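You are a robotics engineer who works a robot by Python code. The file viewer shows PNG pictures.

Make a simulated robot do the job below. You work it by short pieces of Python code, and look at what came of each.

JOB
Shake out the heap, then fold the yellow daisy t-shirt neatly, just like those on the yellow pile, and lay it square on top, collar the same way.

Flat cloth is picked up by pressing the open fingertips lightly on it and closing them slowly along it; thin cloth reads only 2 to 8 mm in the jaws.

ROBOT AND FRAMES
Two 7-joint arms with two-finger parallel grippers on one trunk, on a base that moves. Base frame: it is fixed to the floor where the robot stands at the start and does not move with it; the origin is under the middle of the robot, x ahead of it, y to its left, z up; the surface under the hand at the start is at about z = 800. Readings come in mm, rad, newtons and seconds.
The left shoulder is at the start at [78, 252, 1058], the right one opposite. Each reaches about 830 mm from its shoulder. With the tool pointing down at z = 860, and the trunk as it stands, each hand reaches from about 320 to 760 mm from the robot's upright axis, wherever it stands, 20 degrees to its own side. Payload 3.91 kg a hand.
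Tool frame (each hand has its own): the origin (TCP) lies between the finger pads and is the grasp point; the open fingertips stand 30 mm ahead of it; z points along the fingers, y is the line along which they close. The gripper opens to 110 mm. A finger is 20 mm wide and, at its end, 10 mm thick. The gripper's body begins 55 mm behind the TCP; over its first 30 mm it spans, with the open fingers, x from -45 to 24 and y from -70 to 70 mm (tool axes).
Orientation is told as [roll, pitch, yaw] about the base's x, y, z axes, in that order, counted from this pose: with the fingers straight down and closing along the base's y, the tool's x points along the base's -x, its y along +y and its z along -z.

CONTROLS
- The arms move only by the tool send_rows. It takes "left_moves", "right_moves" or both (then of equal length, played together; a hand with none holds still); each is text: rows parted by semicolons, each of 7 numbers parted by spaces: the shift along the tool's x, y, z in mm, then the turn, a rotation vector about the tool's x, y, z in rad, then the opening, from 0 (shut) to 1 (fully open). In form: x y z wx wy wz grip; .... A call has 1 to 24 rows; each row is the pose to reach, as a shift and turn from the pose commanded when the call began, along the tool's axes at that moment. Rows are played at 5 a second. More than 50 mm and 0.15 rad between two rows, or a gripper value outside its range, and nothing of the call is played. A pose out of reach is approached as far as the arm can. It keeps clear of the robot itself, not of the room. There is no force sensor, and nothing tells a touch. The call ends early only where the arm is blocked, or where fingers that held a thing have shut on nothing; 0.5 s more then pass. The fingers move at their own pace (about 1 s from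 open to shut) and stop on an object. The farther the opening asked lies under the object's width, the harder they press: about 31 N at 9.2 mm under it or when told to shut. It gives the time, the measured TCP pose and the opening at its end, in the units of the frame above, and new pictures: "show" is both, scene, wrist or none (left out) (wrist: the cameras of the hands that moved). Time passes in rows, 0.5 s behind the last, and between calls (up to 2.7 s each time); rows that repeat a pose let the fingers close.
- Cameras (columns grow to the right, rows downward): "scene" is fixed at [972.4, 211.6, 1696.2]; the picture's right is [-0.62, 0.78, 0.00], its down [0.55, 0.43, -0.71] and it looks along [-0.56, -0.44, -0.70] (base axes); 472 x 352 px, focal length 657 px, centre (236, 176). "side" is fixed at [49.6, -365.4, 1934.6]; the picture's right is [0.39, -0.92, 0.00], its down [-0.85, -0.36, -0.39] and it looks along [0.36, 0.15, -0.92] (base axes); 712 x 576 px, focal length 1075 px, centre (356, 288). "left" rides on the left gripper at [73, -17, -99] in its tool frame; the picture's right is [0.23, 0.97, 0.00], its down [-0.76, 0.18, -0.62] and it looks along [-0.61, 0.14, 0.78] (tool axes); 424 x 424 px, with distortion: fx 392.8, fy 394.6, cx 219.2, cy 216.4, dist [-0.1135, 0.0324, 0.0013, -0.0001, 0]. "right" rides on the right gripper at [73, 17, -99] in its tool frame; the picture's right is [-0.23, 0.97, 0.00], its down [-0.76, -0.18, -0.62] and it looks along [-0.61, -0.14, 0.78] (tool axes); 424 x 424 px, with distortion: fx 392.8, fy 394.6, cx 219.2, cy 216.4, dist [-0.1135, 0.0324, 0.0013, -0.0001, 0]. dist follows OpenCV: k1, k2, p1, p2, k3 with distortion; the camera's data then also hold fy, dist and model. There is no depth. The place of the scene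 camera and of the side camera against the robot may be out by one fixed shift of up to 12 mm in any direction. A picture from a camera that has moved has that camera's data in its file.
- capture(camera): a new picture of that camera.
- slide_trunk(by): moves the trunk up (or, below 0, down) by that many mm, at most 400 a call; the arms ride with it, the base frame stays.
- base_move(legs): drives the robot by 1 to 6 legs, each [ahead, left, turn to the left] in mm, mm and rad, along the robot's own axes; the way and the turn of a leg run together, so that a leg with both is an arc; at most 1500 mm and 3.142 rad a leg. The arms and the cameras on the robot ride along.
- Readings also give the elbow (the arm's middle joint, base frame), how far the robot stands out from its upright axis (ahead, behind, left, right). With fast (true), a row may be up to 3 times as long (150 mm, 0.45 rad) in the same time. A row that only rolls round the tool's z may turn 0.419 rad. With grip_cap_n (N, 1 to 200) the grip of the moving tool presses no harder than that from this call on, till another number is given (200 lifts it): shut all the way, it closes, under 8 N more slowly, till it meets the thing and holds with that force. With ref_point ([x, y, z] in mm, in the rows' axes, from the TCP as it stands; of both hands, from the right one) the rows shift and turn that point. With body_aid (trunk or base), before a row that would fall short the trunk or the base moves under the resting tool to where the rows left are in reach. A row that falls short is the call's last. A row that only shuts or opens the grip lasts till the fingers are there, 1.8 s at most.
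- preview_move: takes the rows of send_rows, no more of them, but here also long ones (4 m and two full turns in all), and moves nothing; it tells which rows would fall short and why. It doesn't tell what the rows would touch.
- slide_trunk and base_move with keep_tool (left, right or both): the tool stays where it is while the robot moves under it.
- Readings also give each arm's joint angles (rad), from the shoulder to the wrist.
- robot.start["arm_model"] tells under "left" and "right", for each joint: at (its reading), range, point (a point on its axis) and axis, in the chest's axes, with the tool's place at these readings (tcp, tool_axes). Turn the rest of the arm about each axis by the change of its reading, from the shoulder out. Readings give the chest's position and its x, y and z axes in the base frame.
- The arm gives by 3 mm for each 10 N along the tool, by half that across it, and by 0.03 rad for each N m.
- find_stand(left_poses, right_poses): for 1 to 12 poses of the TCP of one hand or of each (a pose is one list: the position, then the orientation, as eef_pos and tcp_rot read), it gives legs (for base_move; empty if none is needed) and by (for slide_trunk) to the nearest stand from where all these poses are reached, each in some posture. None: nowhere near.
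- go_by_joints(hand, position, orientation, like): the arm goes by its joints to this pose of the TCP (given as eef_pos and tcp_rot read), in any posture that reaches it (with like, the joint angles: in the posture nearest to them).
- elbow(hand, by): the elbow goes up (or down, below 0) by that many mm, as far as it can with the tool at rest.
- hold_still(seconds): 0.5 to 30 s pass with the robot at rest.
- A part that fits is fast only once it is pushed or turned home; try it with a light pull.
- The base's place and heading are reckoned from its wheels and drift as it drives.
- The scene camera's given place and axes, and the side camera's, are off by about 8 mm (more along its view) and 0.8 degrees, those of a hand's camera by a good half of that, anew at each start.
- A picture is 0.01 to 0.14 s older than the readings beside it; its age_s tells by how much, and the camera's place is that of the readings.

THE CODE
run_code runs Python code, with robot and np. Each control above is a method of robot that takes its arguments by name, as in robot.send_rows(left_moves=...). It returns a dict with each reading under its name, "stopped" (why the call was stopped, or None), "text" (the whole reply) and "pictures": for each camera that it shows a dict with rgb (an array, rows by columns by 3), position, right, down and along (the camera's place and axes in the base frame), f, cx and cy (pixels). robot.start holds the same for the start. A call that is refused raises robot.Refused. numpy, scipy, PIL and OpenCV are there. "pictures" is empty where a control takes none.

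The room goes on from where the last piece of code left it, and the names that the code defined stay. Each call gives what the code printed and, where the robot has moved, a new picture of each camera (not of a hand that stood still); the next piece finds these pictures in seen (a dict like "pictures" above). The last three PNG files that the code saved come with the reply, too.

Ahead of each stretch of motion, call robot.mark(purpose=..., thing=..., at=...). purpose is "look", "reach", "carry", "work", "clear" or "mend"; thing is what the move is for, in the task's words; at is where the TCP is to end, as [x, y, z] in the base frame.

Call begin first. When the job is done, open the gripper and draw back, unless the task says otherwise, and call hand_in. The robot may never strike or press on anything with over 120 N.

Request:
begin()

```text
The code runs in /workdir/runs/start0.
time: 0.0
left_eef_pos: [430.1, -41.0, 1087.7]
left_tcp_rot: [-0.005, -0.007, 0.005]
left_grip_width: 109.9
left_joint angles: [2.649, 0.106, -1.515, 1.515, -1.072, 1.693, -1.682]
left_elbow: [368.0, 258.0, 1223.9]
right_eef_pos: [389.6, -423.5, 1053.0]
right_tcp_rot: [-0.003, 0.007, 0.0]
right_grip_width: 109.9
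right_joint angles: [0.527, 2.007, 0.333, 1.979, 2.086, -1.649, 0.51]
right_elbow: [111.8, -549.8, 1207.0]
trunk travel left (down, up): [-321.0, 193.0]
robot x, y, heading: [-0.5, -0.1, 0.005]
stands out: [480.0, 310.0, 320.0, 630.0]
chest position: [60.8, 0.2, 1069.2]
chest axes: [[0.8436, 0.0, -0.5369], [0.0, 1.0, 0.0], [0.5369, 0.0, 0.8436]]
at 0 s; pictures: scene, right, left, side
```

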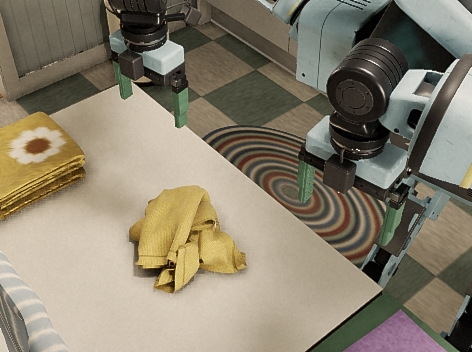

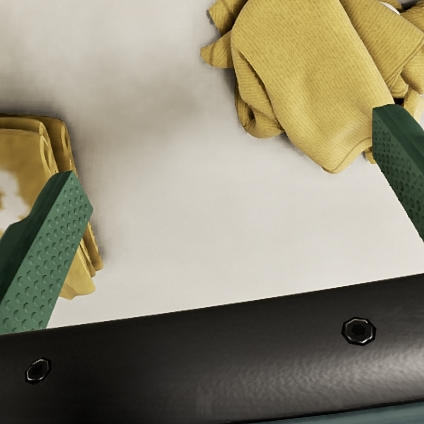

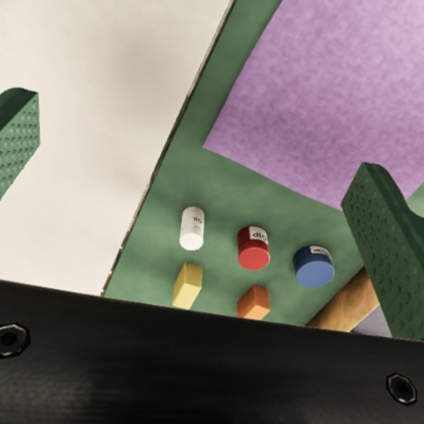

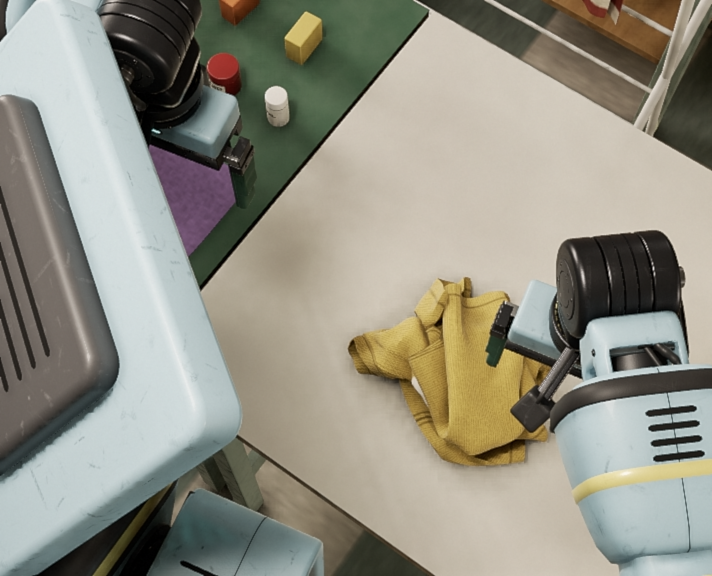

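```python
import numpy as np, cv2, json
from PIL import Image
s=robot.start
for k,v in s.items():
    if k!='pictures': print(k, v)
for c,p in s['pictures'].items():
    print(c,{k:(v if k!='rgb' else v.shape) for k,v in p.items()})
Image.fromarray(s['pictures']['scene']['rgb']).resize((472*3,352*3),Image.LANCZOS).save('a.png')
Image.fromarray(s['pictures']['side']['rgb']).resize((712*2,576*2),Image.LANCZOS).save('b.png')
```

```text
stopped None
text time: 0.0
left_eef_pos: [430.1, -41.0, 1087.7]
left_tcp_rot: [-0.005, -0.007, 0.005]
left_grip_width: 109.9
left_joint angles: [2.649, 0.106, -1.515, 1.515, -1.072, 1.693, -1.682]
left_elbow: [368.0, 258.0, 1223.9]
right_eef_pos: [389.6, -423.5, 1053.0]
right_tcp_rot: [-0.003, 0.007, 0.0]
right_grip_width: 109.9
right_joint angles: [0.527, 2.007, 0.333, 1.979, 2.086, -1.649, 0.51]
right_elbow: [111.8, -549.8, 1207.0]
trunk travel left (down, up): [-321.0, 193.0]
robot x, y, heading: [-0.5, -0.1, 0.005]
stands out: [480.0, 310.0, 320.0, 630.0]
chest position: [60.8, 0.2, 1069.2]
chest axes: [[0.8436, 0.0, -0.5369], [0.0, 1.0, 0.0], [0.5369, 0.0, 0.8436]]
time 0.0
left_eef_pos [430.1, -41.0, 1087.7]
left_tcp_rot [-0.005, -0.007, 0.005]
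left_grip_width 109.9
left_joint angles [2.649, 0.106, -1.515, 1.515, -1.072, 1.693, -1.682]
left_elbow [368.0, 258.0, 1223.9]
right_eef_pos [389.6, -423.5, 1053.0]
right_tcp_rot [-0.003, 0.007, 0.0]
right_grip_width 109.9
right_joint angles [0.527, 2.007, 0.333, 1.979, 2.086, -1.649, 0.51]
right_elbow [111.8, -549.8, 1207.0]
trunk travel left (down, up) [-321.0, 193.0]
robot x, y, heading [-0.5, -0.1, 0.005]
stands out [480.0, 310.0, 320.0, 630.0]
chest position [60.8, 0.2, 1069.2]
chest axes [[0.8436, 0.0, -0.5369], [0.0, 1.0, 0.0], [0.5369, 0.0, 0.8436]]
arm_model {'left': {'at': [2.64958, 0.10734, -1.51425, 1.51495, -1.07146, 1.69349, -1.68215], 'range': [[-1.15192, 2.96706], [-0.40143, 2.56563], [-2.56563, 2.56563], [0.03491, 2.51327], [-2.86234, 2.86234], [-2.00713, 2.00713], [-3.00197, 3.00197]], 'point': [[20.0, 182.0, 0.0], [20.0, 252.0, 0.0], [66.9, 262.7, 87.5], [176.3, 257.9, 295.3], [193.0, 165.9, 338.0], [198.7, -39.9, 373.5], [228.5, -40.2, 327.3]], 'axis': [[0.0, -1.0, 0.0], [-0.8814, 0.0, 0.4724], [-0.4697, -0.1071, -0.8763], [0.8828, -0.0562, -0.4663], [-0.0269, 0.9851, -0.1697], [0.8344, 0.1156, 0.5389], [-0.5431, 0.0055, 0.8397]], 'slides': [False, False, False, False, False, False, False], 'tcp': [301.8, -40.9, 213.9], 'tool_axes': [[-0.8397, -0.0046, -0.5431], [-0.0008, 1.0, -0.0071], [0.5431, -0.0055, -0.8397]]}, 'right': {'at': [0.52744, 2.00678, 0.33353, 1.9799, 2.08584, -1.64899, 0.50999], 'range': [[-1.15192, 2.96706], [-0.40143, 2.56563], [-2.56563, 2.56563], [0.03491, 2.51327], [-2.86234, 2.86234], [-2.00713, 2.00713], [-3.00197, 3.00197]], 'point': [[20.0, -182.0, 0.0], [20.0, -252.0, 0.0], [-1.2, -342.5, 36.4], [-30.7, -549.5, 143.4], [39.9, -524.9, 213.9], [185.4, -423.1, 323.9], [214.6, -423.2, 277.3]], 'axis': [[0.0, -1.0, 0.0], [-0.8641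, 0.0, -0.5033], [-0.2126, -0.9064, 0.365], [-0.7139, 0.3991, 0.5754], [0.6967, 0.4874, 0.5263], [0.4129, -0.8725, 0.2614], [0.5304, -0.0029, -0.8477]], 'slides': [False, False, False, False, False, False, False], 'tcp': [286.2, -423.6, 162.8], 'tool_axes': [[-0.8477, -0.0007, -0.5304], [0.001, 1.0, -0.0028], [0.5304, -0.0029, -0.8477]]}}
scene {'position': array([ 972.4,  211.6, 1696.2]), 'right': array([-0.6212,  0.7836,  0.    ]), 'down': array([ 0.5487,  0.4349, -0.714 ]), 'along': array([-0.5595, -0.4436, -0.7001]), 'f': 656.8, 'cx': 236.0, 'cy': 176.0, 'age_s': 0.034, 'rgb': (352, 472, 3)}
right {'position': array([ 317.6, -406.1, 1152.2]), 'right': array([ 0.2259,  0.9742, -0.0044]), 'down': array([ 0.7664, -0.1749,  0.6181]), 'along': array([ 0.6014, -0.143 , -0.7861]), 'f': 392.8, 'cx': 219.2, 'cy': 216.4, 'fy': 394.6, 'dist': array([-1.135e-01,  3.240e-02,  1.300e-03, -1.000e-04,  0.000e+00]), 'model': 'radial', 'age_s': 0.047, 'rgb': (424, 424, 3)}
left {'position': array([ 356.7,  -57.8, 1186.1]), 'right': array([-0.2324,  0.9726, -0.0071]), 'down': array([0.756 , 0.1851, 0.6279]), 'along': array([ 0.612 ,  0.1406, -0.7783]), 'f': 392.8, 'cx': 219.2, 'cy': 216.4, 'fy': 394.6, 'dist': array([-1.135e-01,  3.240e-02,  1.300e-03, -1.000e-04,  0.000e+00]), 'model': 'radial', 'age_s': 0.02, 'rgb': (424, 424, 3)}
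side {'position': array([  49.6, -365.4, 1934.6]), 'right': array([ 0.3916, -0.9201,  0.    ]), 'down': array([-0.8481, -0.361 , -0.3878]), 'along': array([ 0.3568,  0.1519, -0.9218]), 'f': 1074.8, 'cx': 356.0, 'cy': 288.0, 'age_s': 0.042, 'rgb': (576, 712, 3)}
at 0 s; pictures: a.png, b.png
```

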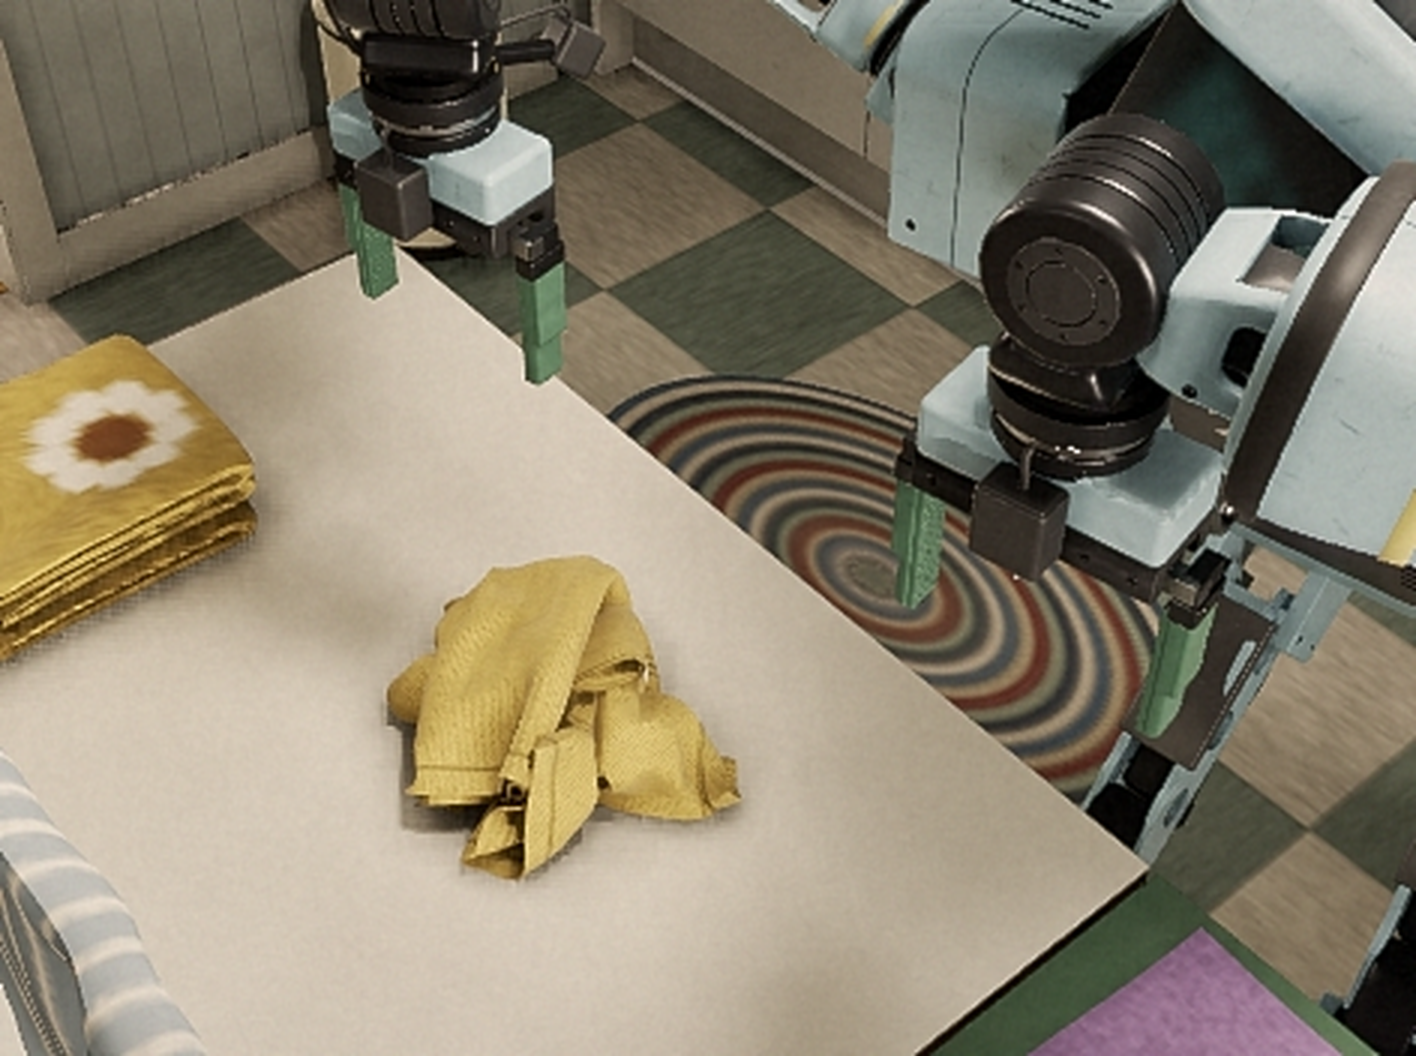

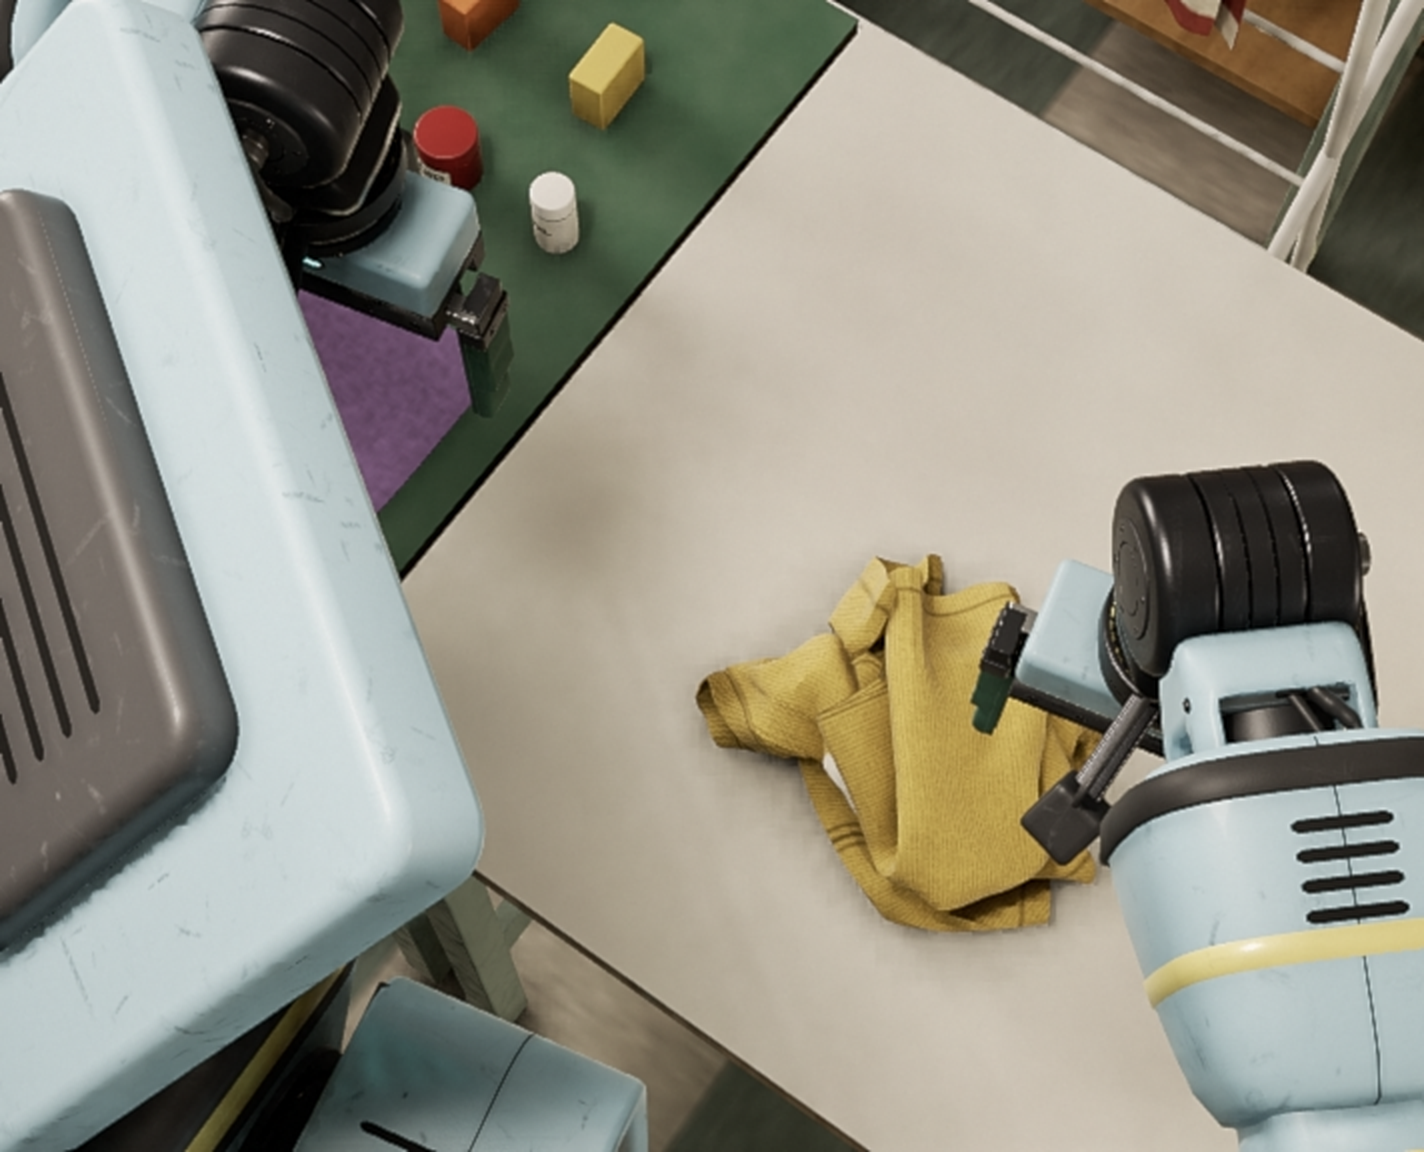

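```python
from scipy.spatial.transform import Rotation as Rot
def proj(p,P):
    P=np.asarray(P,float); d=P-p['position']
    x=d@p['right']; y=d@p['down']; z=d@p['along']
    z=np.where(z>1e-3,z,np.nan)
    x=x/z;y=y/z
    if 'dist' in p:
        k1,k2,p1,p2,k3=p['dist']; r2=x*x+y*y
        r2=np.where(r2<1.2,r2,np.nan)
        g=1+k1*r2+k2*r2*r2+k3*r2**3
        x,y=x*g+2*p1*x*y+p2*(r2+2*x*x), y*g+p1*(r2+2*y*y)+2*p2*x*y
    return np.stack([p['f']*x+p['cx'],p.get('fy',p['f'])*y+p['cy']],-1)
def ray(p,u,v):
    x=(u-p['cx'])/p['f']; y=(v-p['cy'])/p.get('fy',p['f'])
    if 'dist' in p:
        K=np.array([[p['f'],0,p['cx']],[0,p['fy'],p['cy']],[0,0,1]])
        x,y=cv2.undistortPointsIter(np.array([[[u,v]]],float),K,np.array(p['dist']),None,None,(3,50,1e-9))[0,0]
    d=x*p['right']+y*p['down']+p['along']
    return d/np.linalg.norm(d)
def bp(p,u,v,z=800):
    d=ray(p,u,v); t=(z-p['position'][2])/d[2]
    return p['position']+t*d
def tri(obs):
    A=np.zeros((3,3));b=np.zeros(3)
    for p,u,v in obs:
        d=ray(p,u,v);M=np.eye(3)-np.outer(d,d);A+=M;b+=M@p['position']
    X=np.linalg.solve(A,b)
    return X,[np.round(proj(p,X)-[u,v],1) for p,u,v in obs]
def ortho(p,z=800,xr=(150,950),yr=(-950,250),s=1.0,grid=100):
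    # up = +x, left = +y
    xs=np.arange(xr[1],xr[0],-1/s); ys=np.arange(yr[1],yr[0],-1/s)
    X,Y=np.meshgrid(xs,ys,indexing='ij')
    uv=np.nan_to_num(proj(p,np.stack([X,Y,np.full_like(X,z)],-1)),nan=-100).astype(np.float32)
    im=cv2.remap(np.ascontiguousarray(p['rgb']),uv[...,0]-0.5,uv[...,1]-0.5,cv2.INTER_CUBIC)
    if grid:
        ov=im.copy()
        for x in range(int(np.ceil(xr[0]/grid)*grid),int(xr[1]),grid):
            r=int(round((xr[1]-x)*s)); cv2.line(ov,(0,r),(im.shape[1],r),(0,120,255),1)
        for y in range(int(np.ceil(yr[0]/grid)*grid),int(yr[1]),grid):
            c=int(round((yr[1]-y)*s)); cv2.line(ov,(c,0),(c,im.shape[0]),(0,120,255),1)
        im=cv2.addWeighted(ov,0.35,im,0.65,0)
        for x in range(int(np.ceil(xr[0]/grid)*grid),int(xr[1]),grid):
            r=int(round((xr[1]-x)*s)); cv2.putText(im,str(x),(2,r-2),0,0.4,(255,0,0),1)
        for y in range(int(np.ceil(yr[0]/grid)*grid),int(yr[1]),grid):
            c=int(round((yr[1]-y)*s)); cv2.putText(im,str(y),(c+2,12),0,0.4,(255,0,0),1)
    return im
def save(im,n): Image.fromarray(im).save(n)
P0=s['pictures']
save(ortho(P0['scene']),'a.png'); save(ortho(P0['side']),'b.png'); save(ortho(P0['right']),'c.png')
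```

```text
at 0 s; pictures: a.png, b.png, c.png
```

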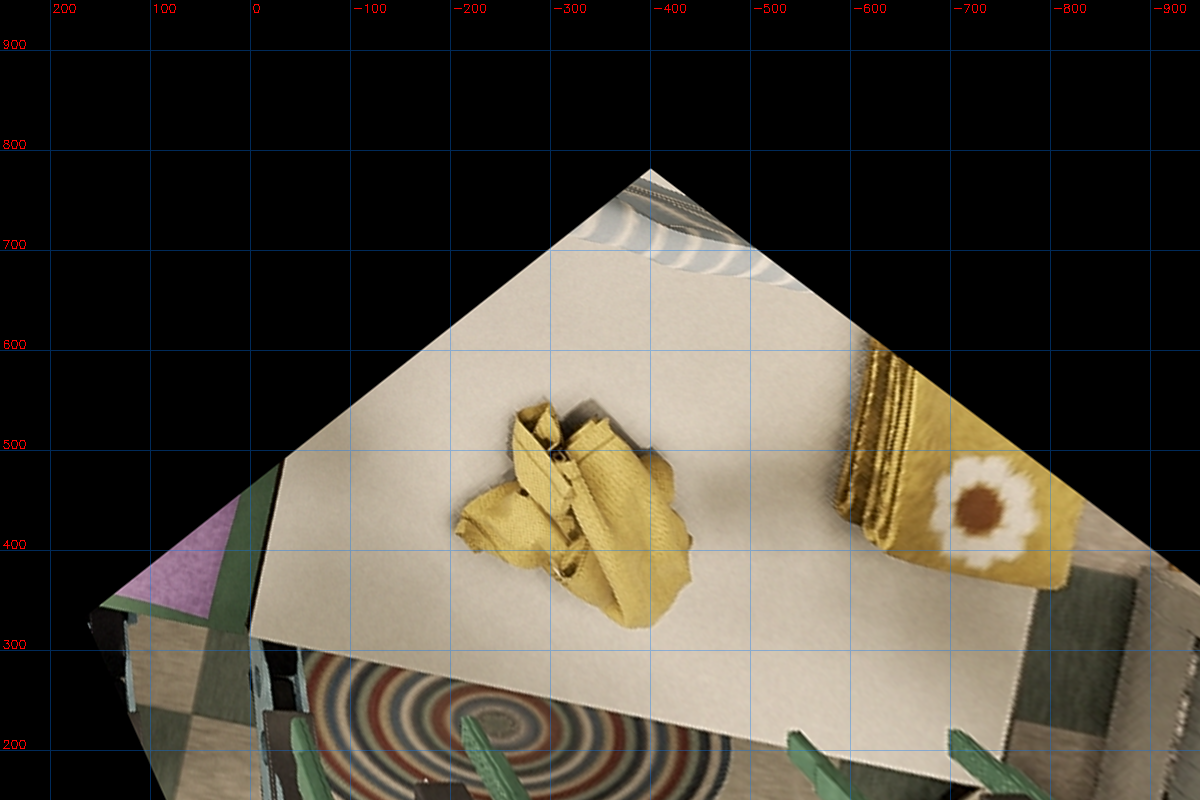

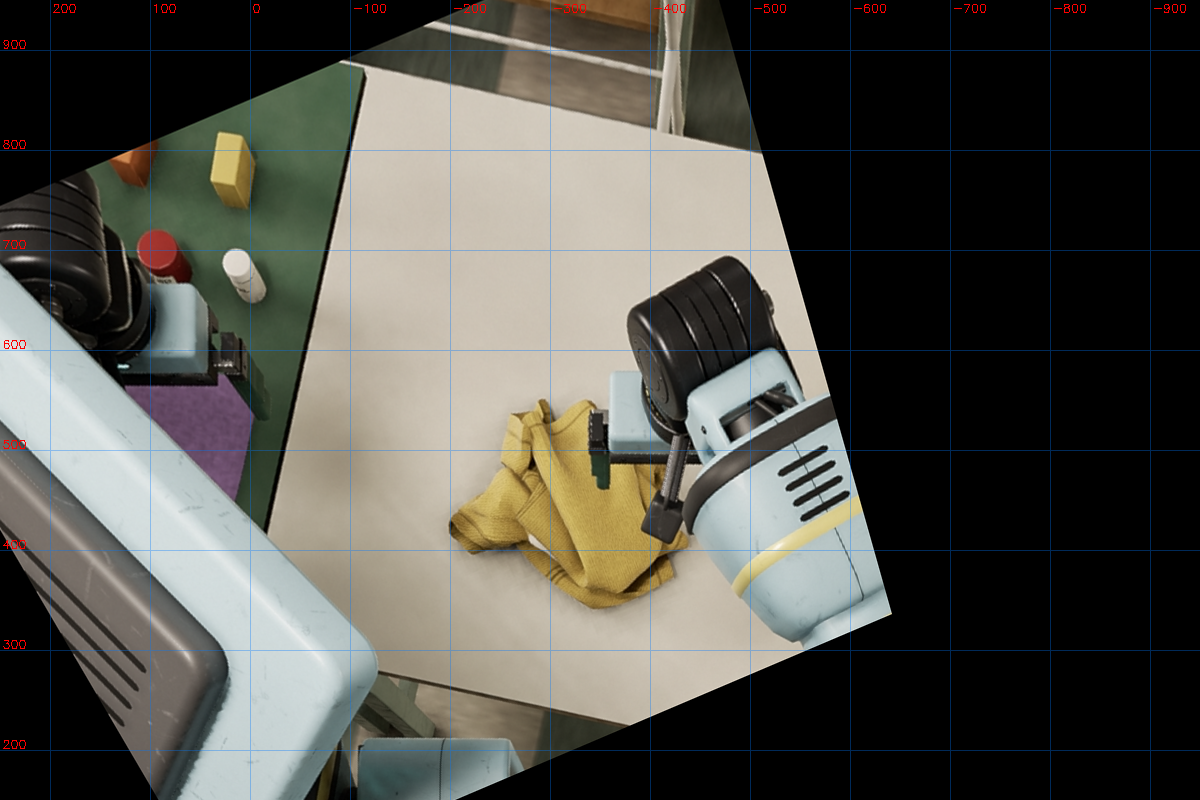

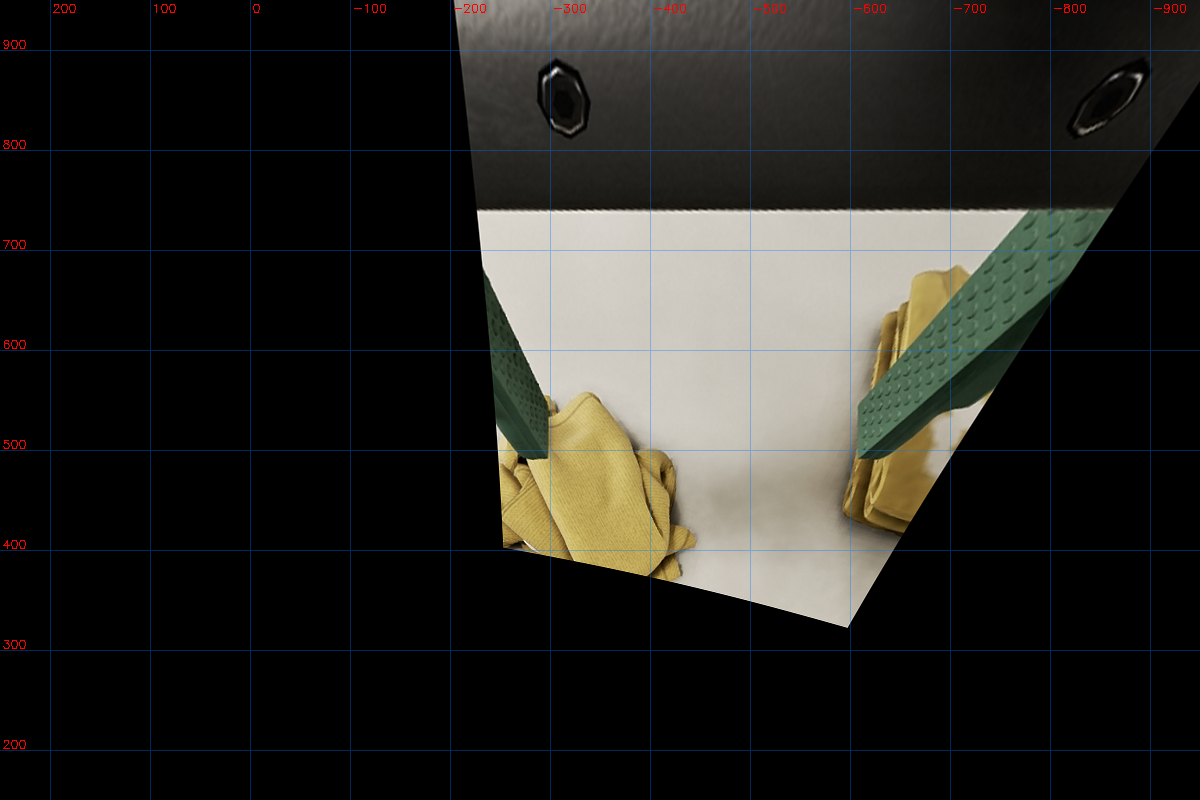

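```python
def crop(p,u0,v0,u1,v1,k=4):
    im=p['rgb'] if isinstance(p,dict) else p
    return np.array(Image.fromarray(im[v0:v1,u0:u1]).resize(((u1-u0)*k,(v1-v0)*k),Image.LANCZOS))
def avgcap(c,n=4):
    ps=[robot.capture(camera=c)['pictures'][c] for i in range(n)]
    p=dict(ps[-1]); p['rgb']=np.mean([q['rgb'] for q in ps],0).round().astype(np.uint8); return p
save(crop(P0['side'],330,260,580,480,5),'a.png')
save(crop(P0['scene'],0,90,270,310,5),'b.png')
save(crop(P0['right'],0,0,424,330,3),'c.png')
```

```text
at 0 s; pictures: a.png, b.png, c.png
```

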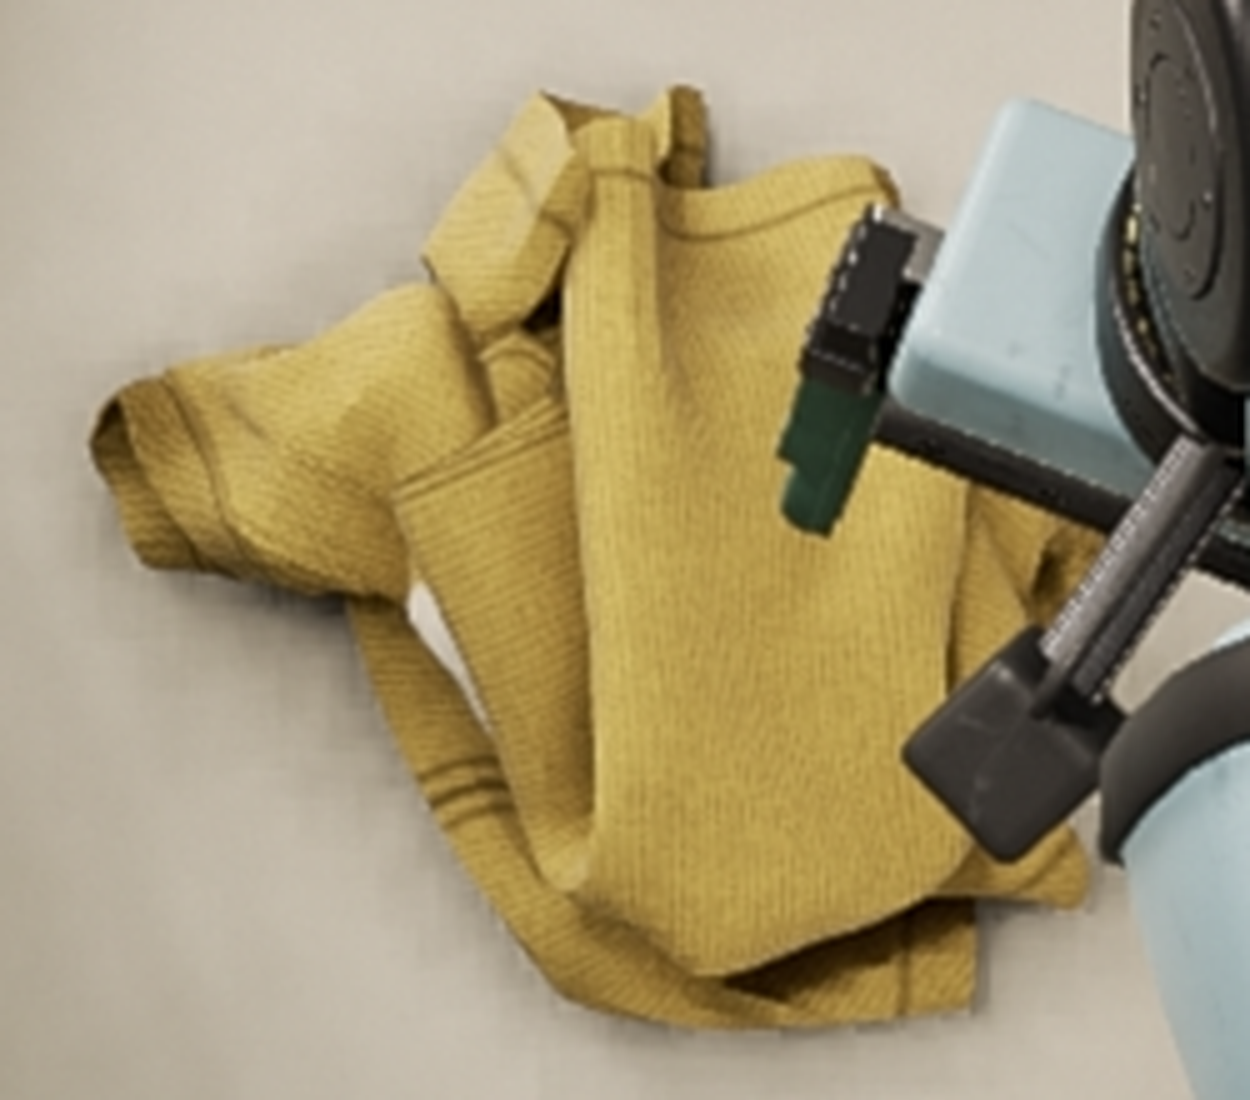

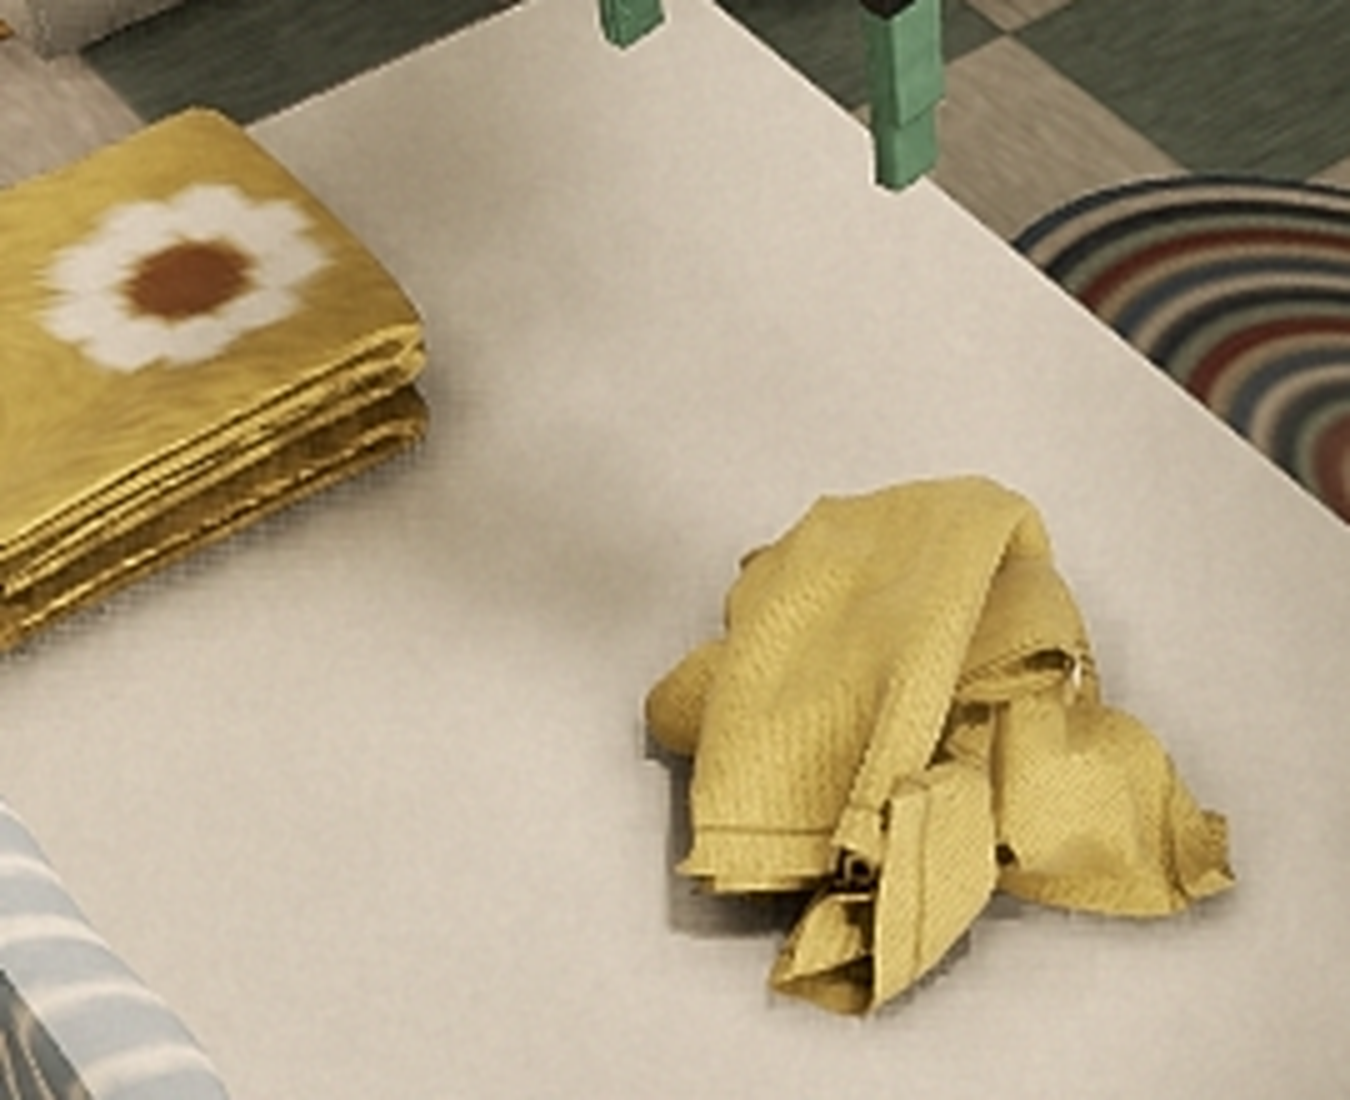

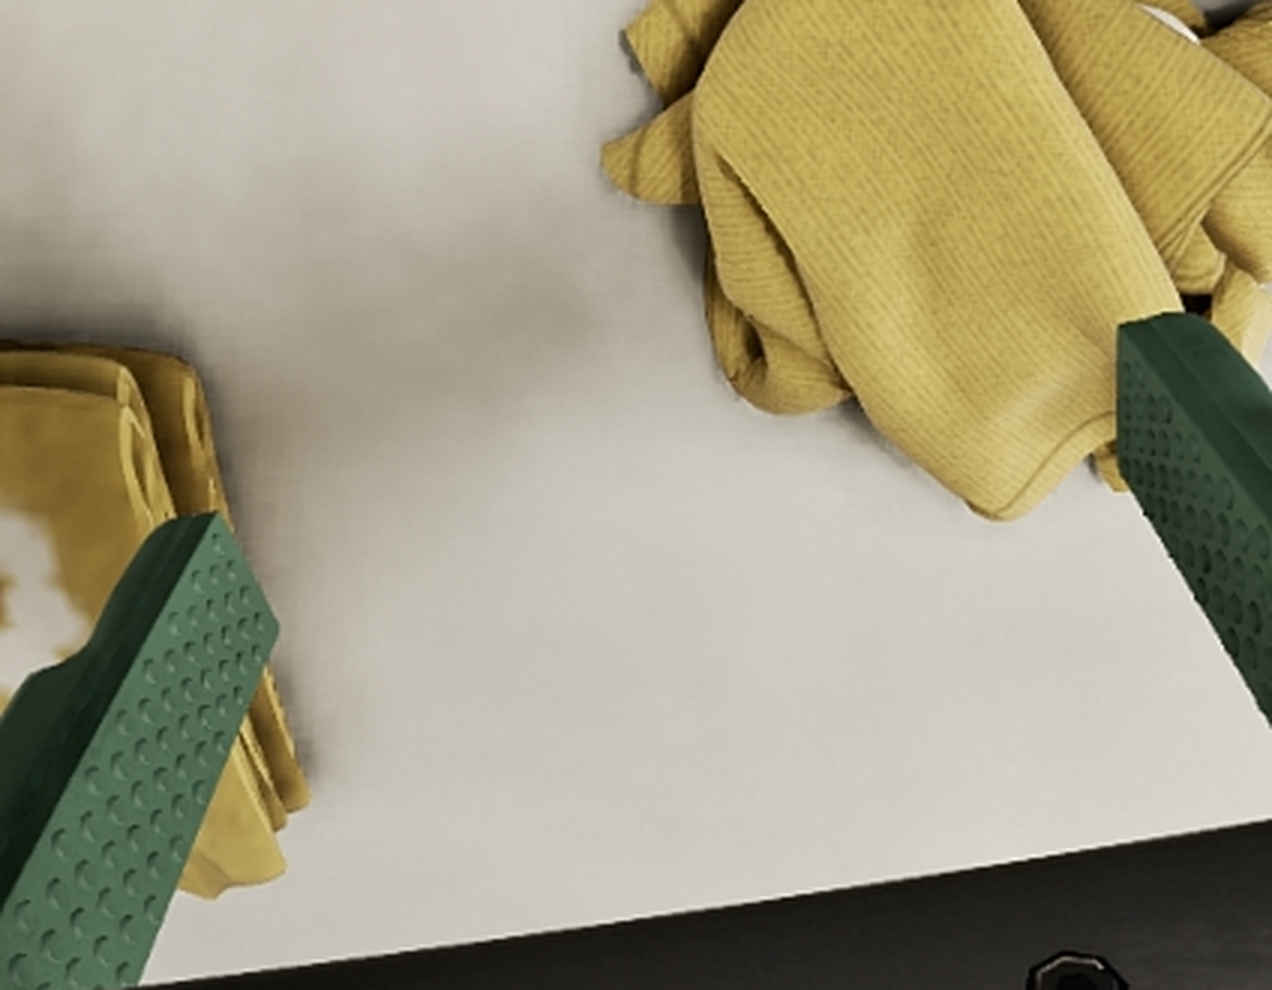

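```python
from scipy.optimize import least_squares
AM=s['arm_model']
R0=np.diag([-1.,1,-1])
def rpy2R(r): return Rot.from_euler('xyz',r).as_matrix()@R0
def R2rpy(R): return Rot.from_matrix(R@R0).as_euler('xyz')
def fk_chest(h,q):
    m=AM[h]; R=np.eye(3); t=np.zeros(3); pts=[]
    for i in range(7):
        a=np.array(m['axis'][i]); a=a/np.linalg.norm(a); p=np.array(m['point'][i])
        pts.append(R@p+t)
        Ri=Rot.from_rotvec(a*(q[i]-m['at'][i])).as_matrix()
        t=R@(p-Ri@p)+t; R=R@Ri
    return R@np.array(m['tcp'])+t, R@np.array(m['tool_axes']).T, np.array(pts)
def fk(h,q,st):
    C=np.array(st['chest axes']).T; c=np.array(st['chest position'])
    p,R,pts=fk_chest(h,q); return C@p+c, C@R, pts@C.T+c
for h in ['left','right']:
    p,R,pts=fk(h,s[h+'_joint angles'],s); print(p.round(1),R2rpy(R).round(3)); print(pts.round(0))
def ik(h,P,R,st,q0=None,w=0.02):
    q0=np.array(st[h+'_joint angles'] if q0 is None else q0); rg=np.array(AM[h]['range'])
    def f(q):
        p,Rr,_=fk(h,q,st)
        return np.r_[p-P,200*Rot.from_matrix(Rr@R.T).as_rotvec(),w*50*(q-q0)]
    r=least_squares(f,np.clip(q0,rg[:,0]+.031,rg[:,1]-.031),bounds=(rg[:,0]+.03,rg[:,1]-.03),max_nfev=60)
    e=f(r.x); return r.x,np.linalg.norm(e[:3]),np.linalg.norm(e[3:6])/200
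# table edges
for c,pts in [('scene',[(131,83),(382,291),(305,351),(55,114)]),('side',[(429,11),(201,289),(238,436),(432,575),(711,170)])]:
    print(c,[bp(P0[c],*q)[:2].round(0) for q in pts])
print(robot.find_stand(left_poses=[[420,-170,830,0,0,-0.2],[690,-250,830,0,0,-0.2],[450,-480,830,0,0,-0.2]],right_poses=[[330,-500,830,0,0,-0.2],[620,-550,830,0,0,-0.2],[560,-750,880,0,0,-0.2]])['text'])
```

```text
[ 430.1  -41.1 1087. ] [-0.005 -0.007  0.004]
[[  78.  182. 1058.]
 [  78.  252. 1058.]
 [ 164.  263. 1107.]
 [ 368.  258. 1223.]
 [ 405.  166. 1250.]
 [ 429.  -40. 1277.]
 [ 429.  -41. 1222.]]
[ 389.7 -423.6 1052.8] [-0.003  0.008 -0.   ]
[[  78. -182. 1058.]
 [  78. -252. 1058.]
 [  79. -342. 1101.]
 [ 112. -549. 1207.]
 [ 209. -525. 1228.]
 [ 391. -423. 1243.]
 [ 391. -423. 1188.]]
scene [array([ 168., -732.]), array([319.,   2.]), array([491., -35.]), array([ 349., -781.])]
side [array([ 881., -114.]), array([418., -16.]), array([ 279., -129.]), array([ 224., -376.]), array([ 797., -510.])]
legs: [[75.0, -375.0, 0.0]]
by: 100.0
at 0 s; pictures: scene, side
```

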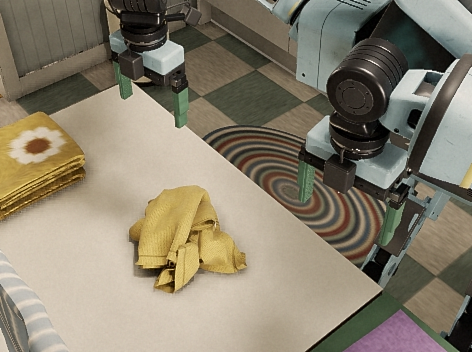

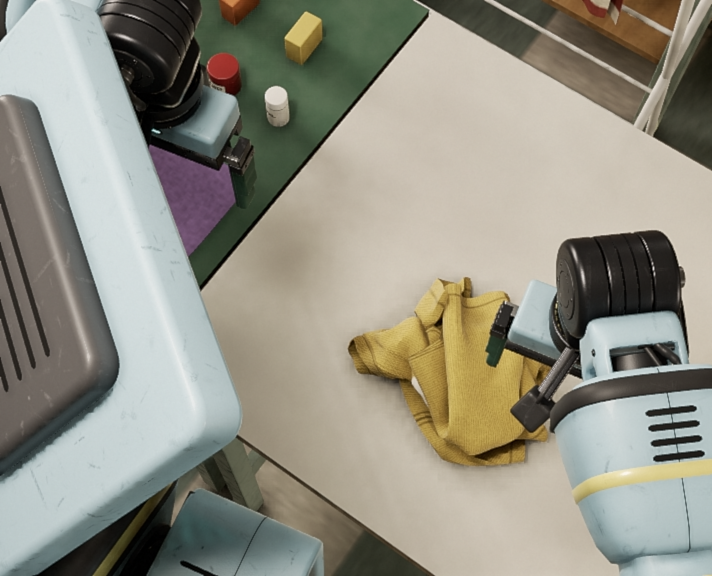

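```python
TH=-0.204; O=np.array([315.,2.,0])
RT=Rot.from_euler('z',TH).as_matrix()
def T2B(p): return np.asarray(p,float)@RT.T+O
def B2T(p): return (np.asarray(p,float)-O)@RT
def camT(p):
    q=dict(p); q['position']=B2T(p['position'])
    for k in ['right','down','along']: q[k]=np.asarray(p[k])@RT
    return q
tgt=T2B([-315,-310,0]); print(tgt)
dth=TH-0.005
d=Rot.from_euler('z',-(0.005+dth/2)).apply(tgt-[-0.5,-0.1,0])/np.sinc(dth/2/np.pi)
print(d)
robot.mark(purpose='reach',thing='heap (yellow daisy t-shirt)',at=T2B([115,-351,1088]).round().tolist())
st=robot.base_move(legs=[[float(d[0]),float(d[1]),dth]])
print(st['text'])
```

```text
[ -56.27045873 -237.75664011    0.        ]
[ -31.94488823 -242.46223961    0.        ]
time: 2.9
left_eef_pos: [357.7, -366.1, 1087.6]
left_tcp_rot: [-0.005, -0.007, -0.196]
left_grip_width: 109.9
left_joint angles: [2.649, 0.108, -1.515, 1.515, -1.072, 1.693, -1.682]
left_elbow: [356.0, -61.8, 1224.2]
right_eef_pos: [241.3, -732.9, 1053.3]
right_tcp_rot: [-0.004, 0.007, -0.201]
right_grip_width: 109.9
right_joint angles: [0.527, 2.007, 0.333, 1.979, 2.086, -1.649, 0.51]
right_elbow: [-56.9, -801.0, 1207.1]
trunk travel left (down, up): [-321.0, 193.0]
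robot x, y, heading: [-54.9, -240.1, -0.197]
stands out: [480.0, 310.0, 320.0, 630.0]
chest position: [3.6, -252.2, 1069.2]
chest axes: [[0.8264, -0.169, -0.5371], [0.1999, 0.9798, -0.0007], [0.5263, -0.1068, 0.8435]]
at 3 s; pictures: scene, right, left, side
```

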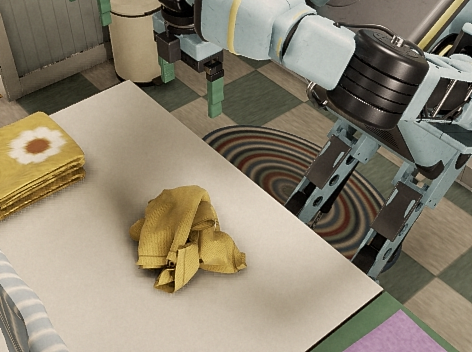

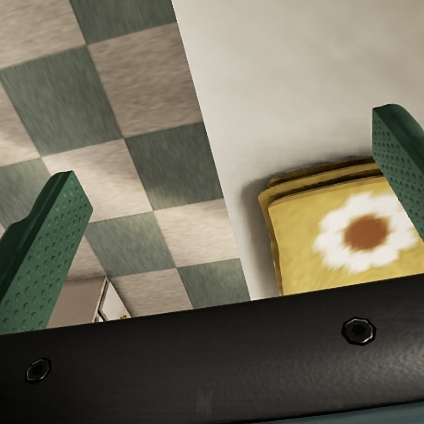

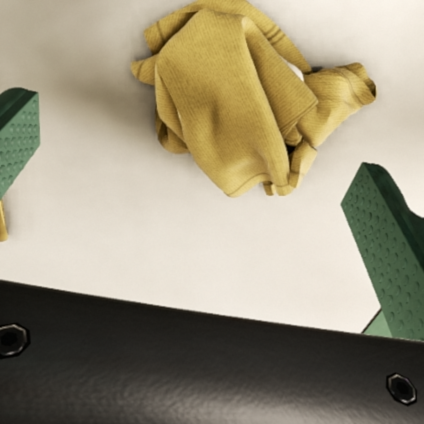

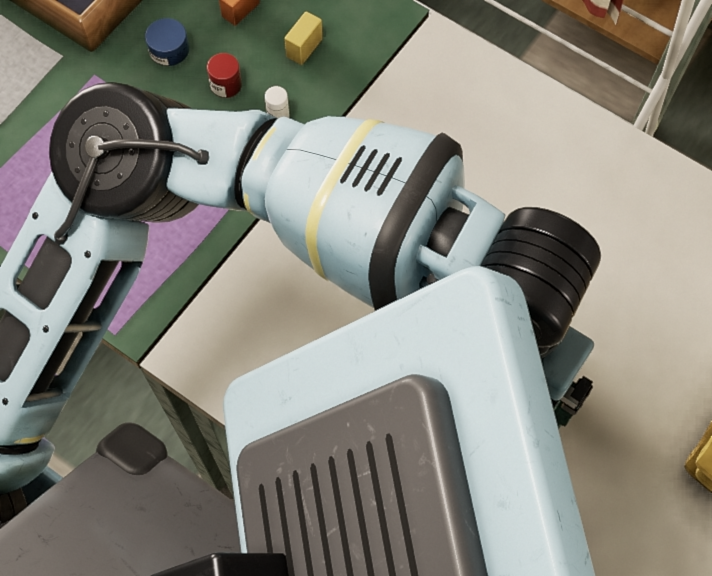

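```python
P1={c:avgcap(c,4) for c in ['left','right','scene','side']}
T0={c:camT(p) for c,p in P0.items()}; T1={c:camT(p) for c,p in P1.items()}
save(crop(P1['left'],110,0,400,220,5),'a.png')
save(crop(P1['right'],230,120,424,320,6),'b.png')
save(np.hstack([ortho(T1['right'],855,(150,500),(-800,-500),1.5,50),ortho(T1['scene'],855,(150,500),(-800,-500),1.5,50),ortho(T0['right'],855,(150,500),(-800,-500),1.5,50)]),'c.png')
```

```text
at 3 s; pictures: a.png, b.png, c.png
```

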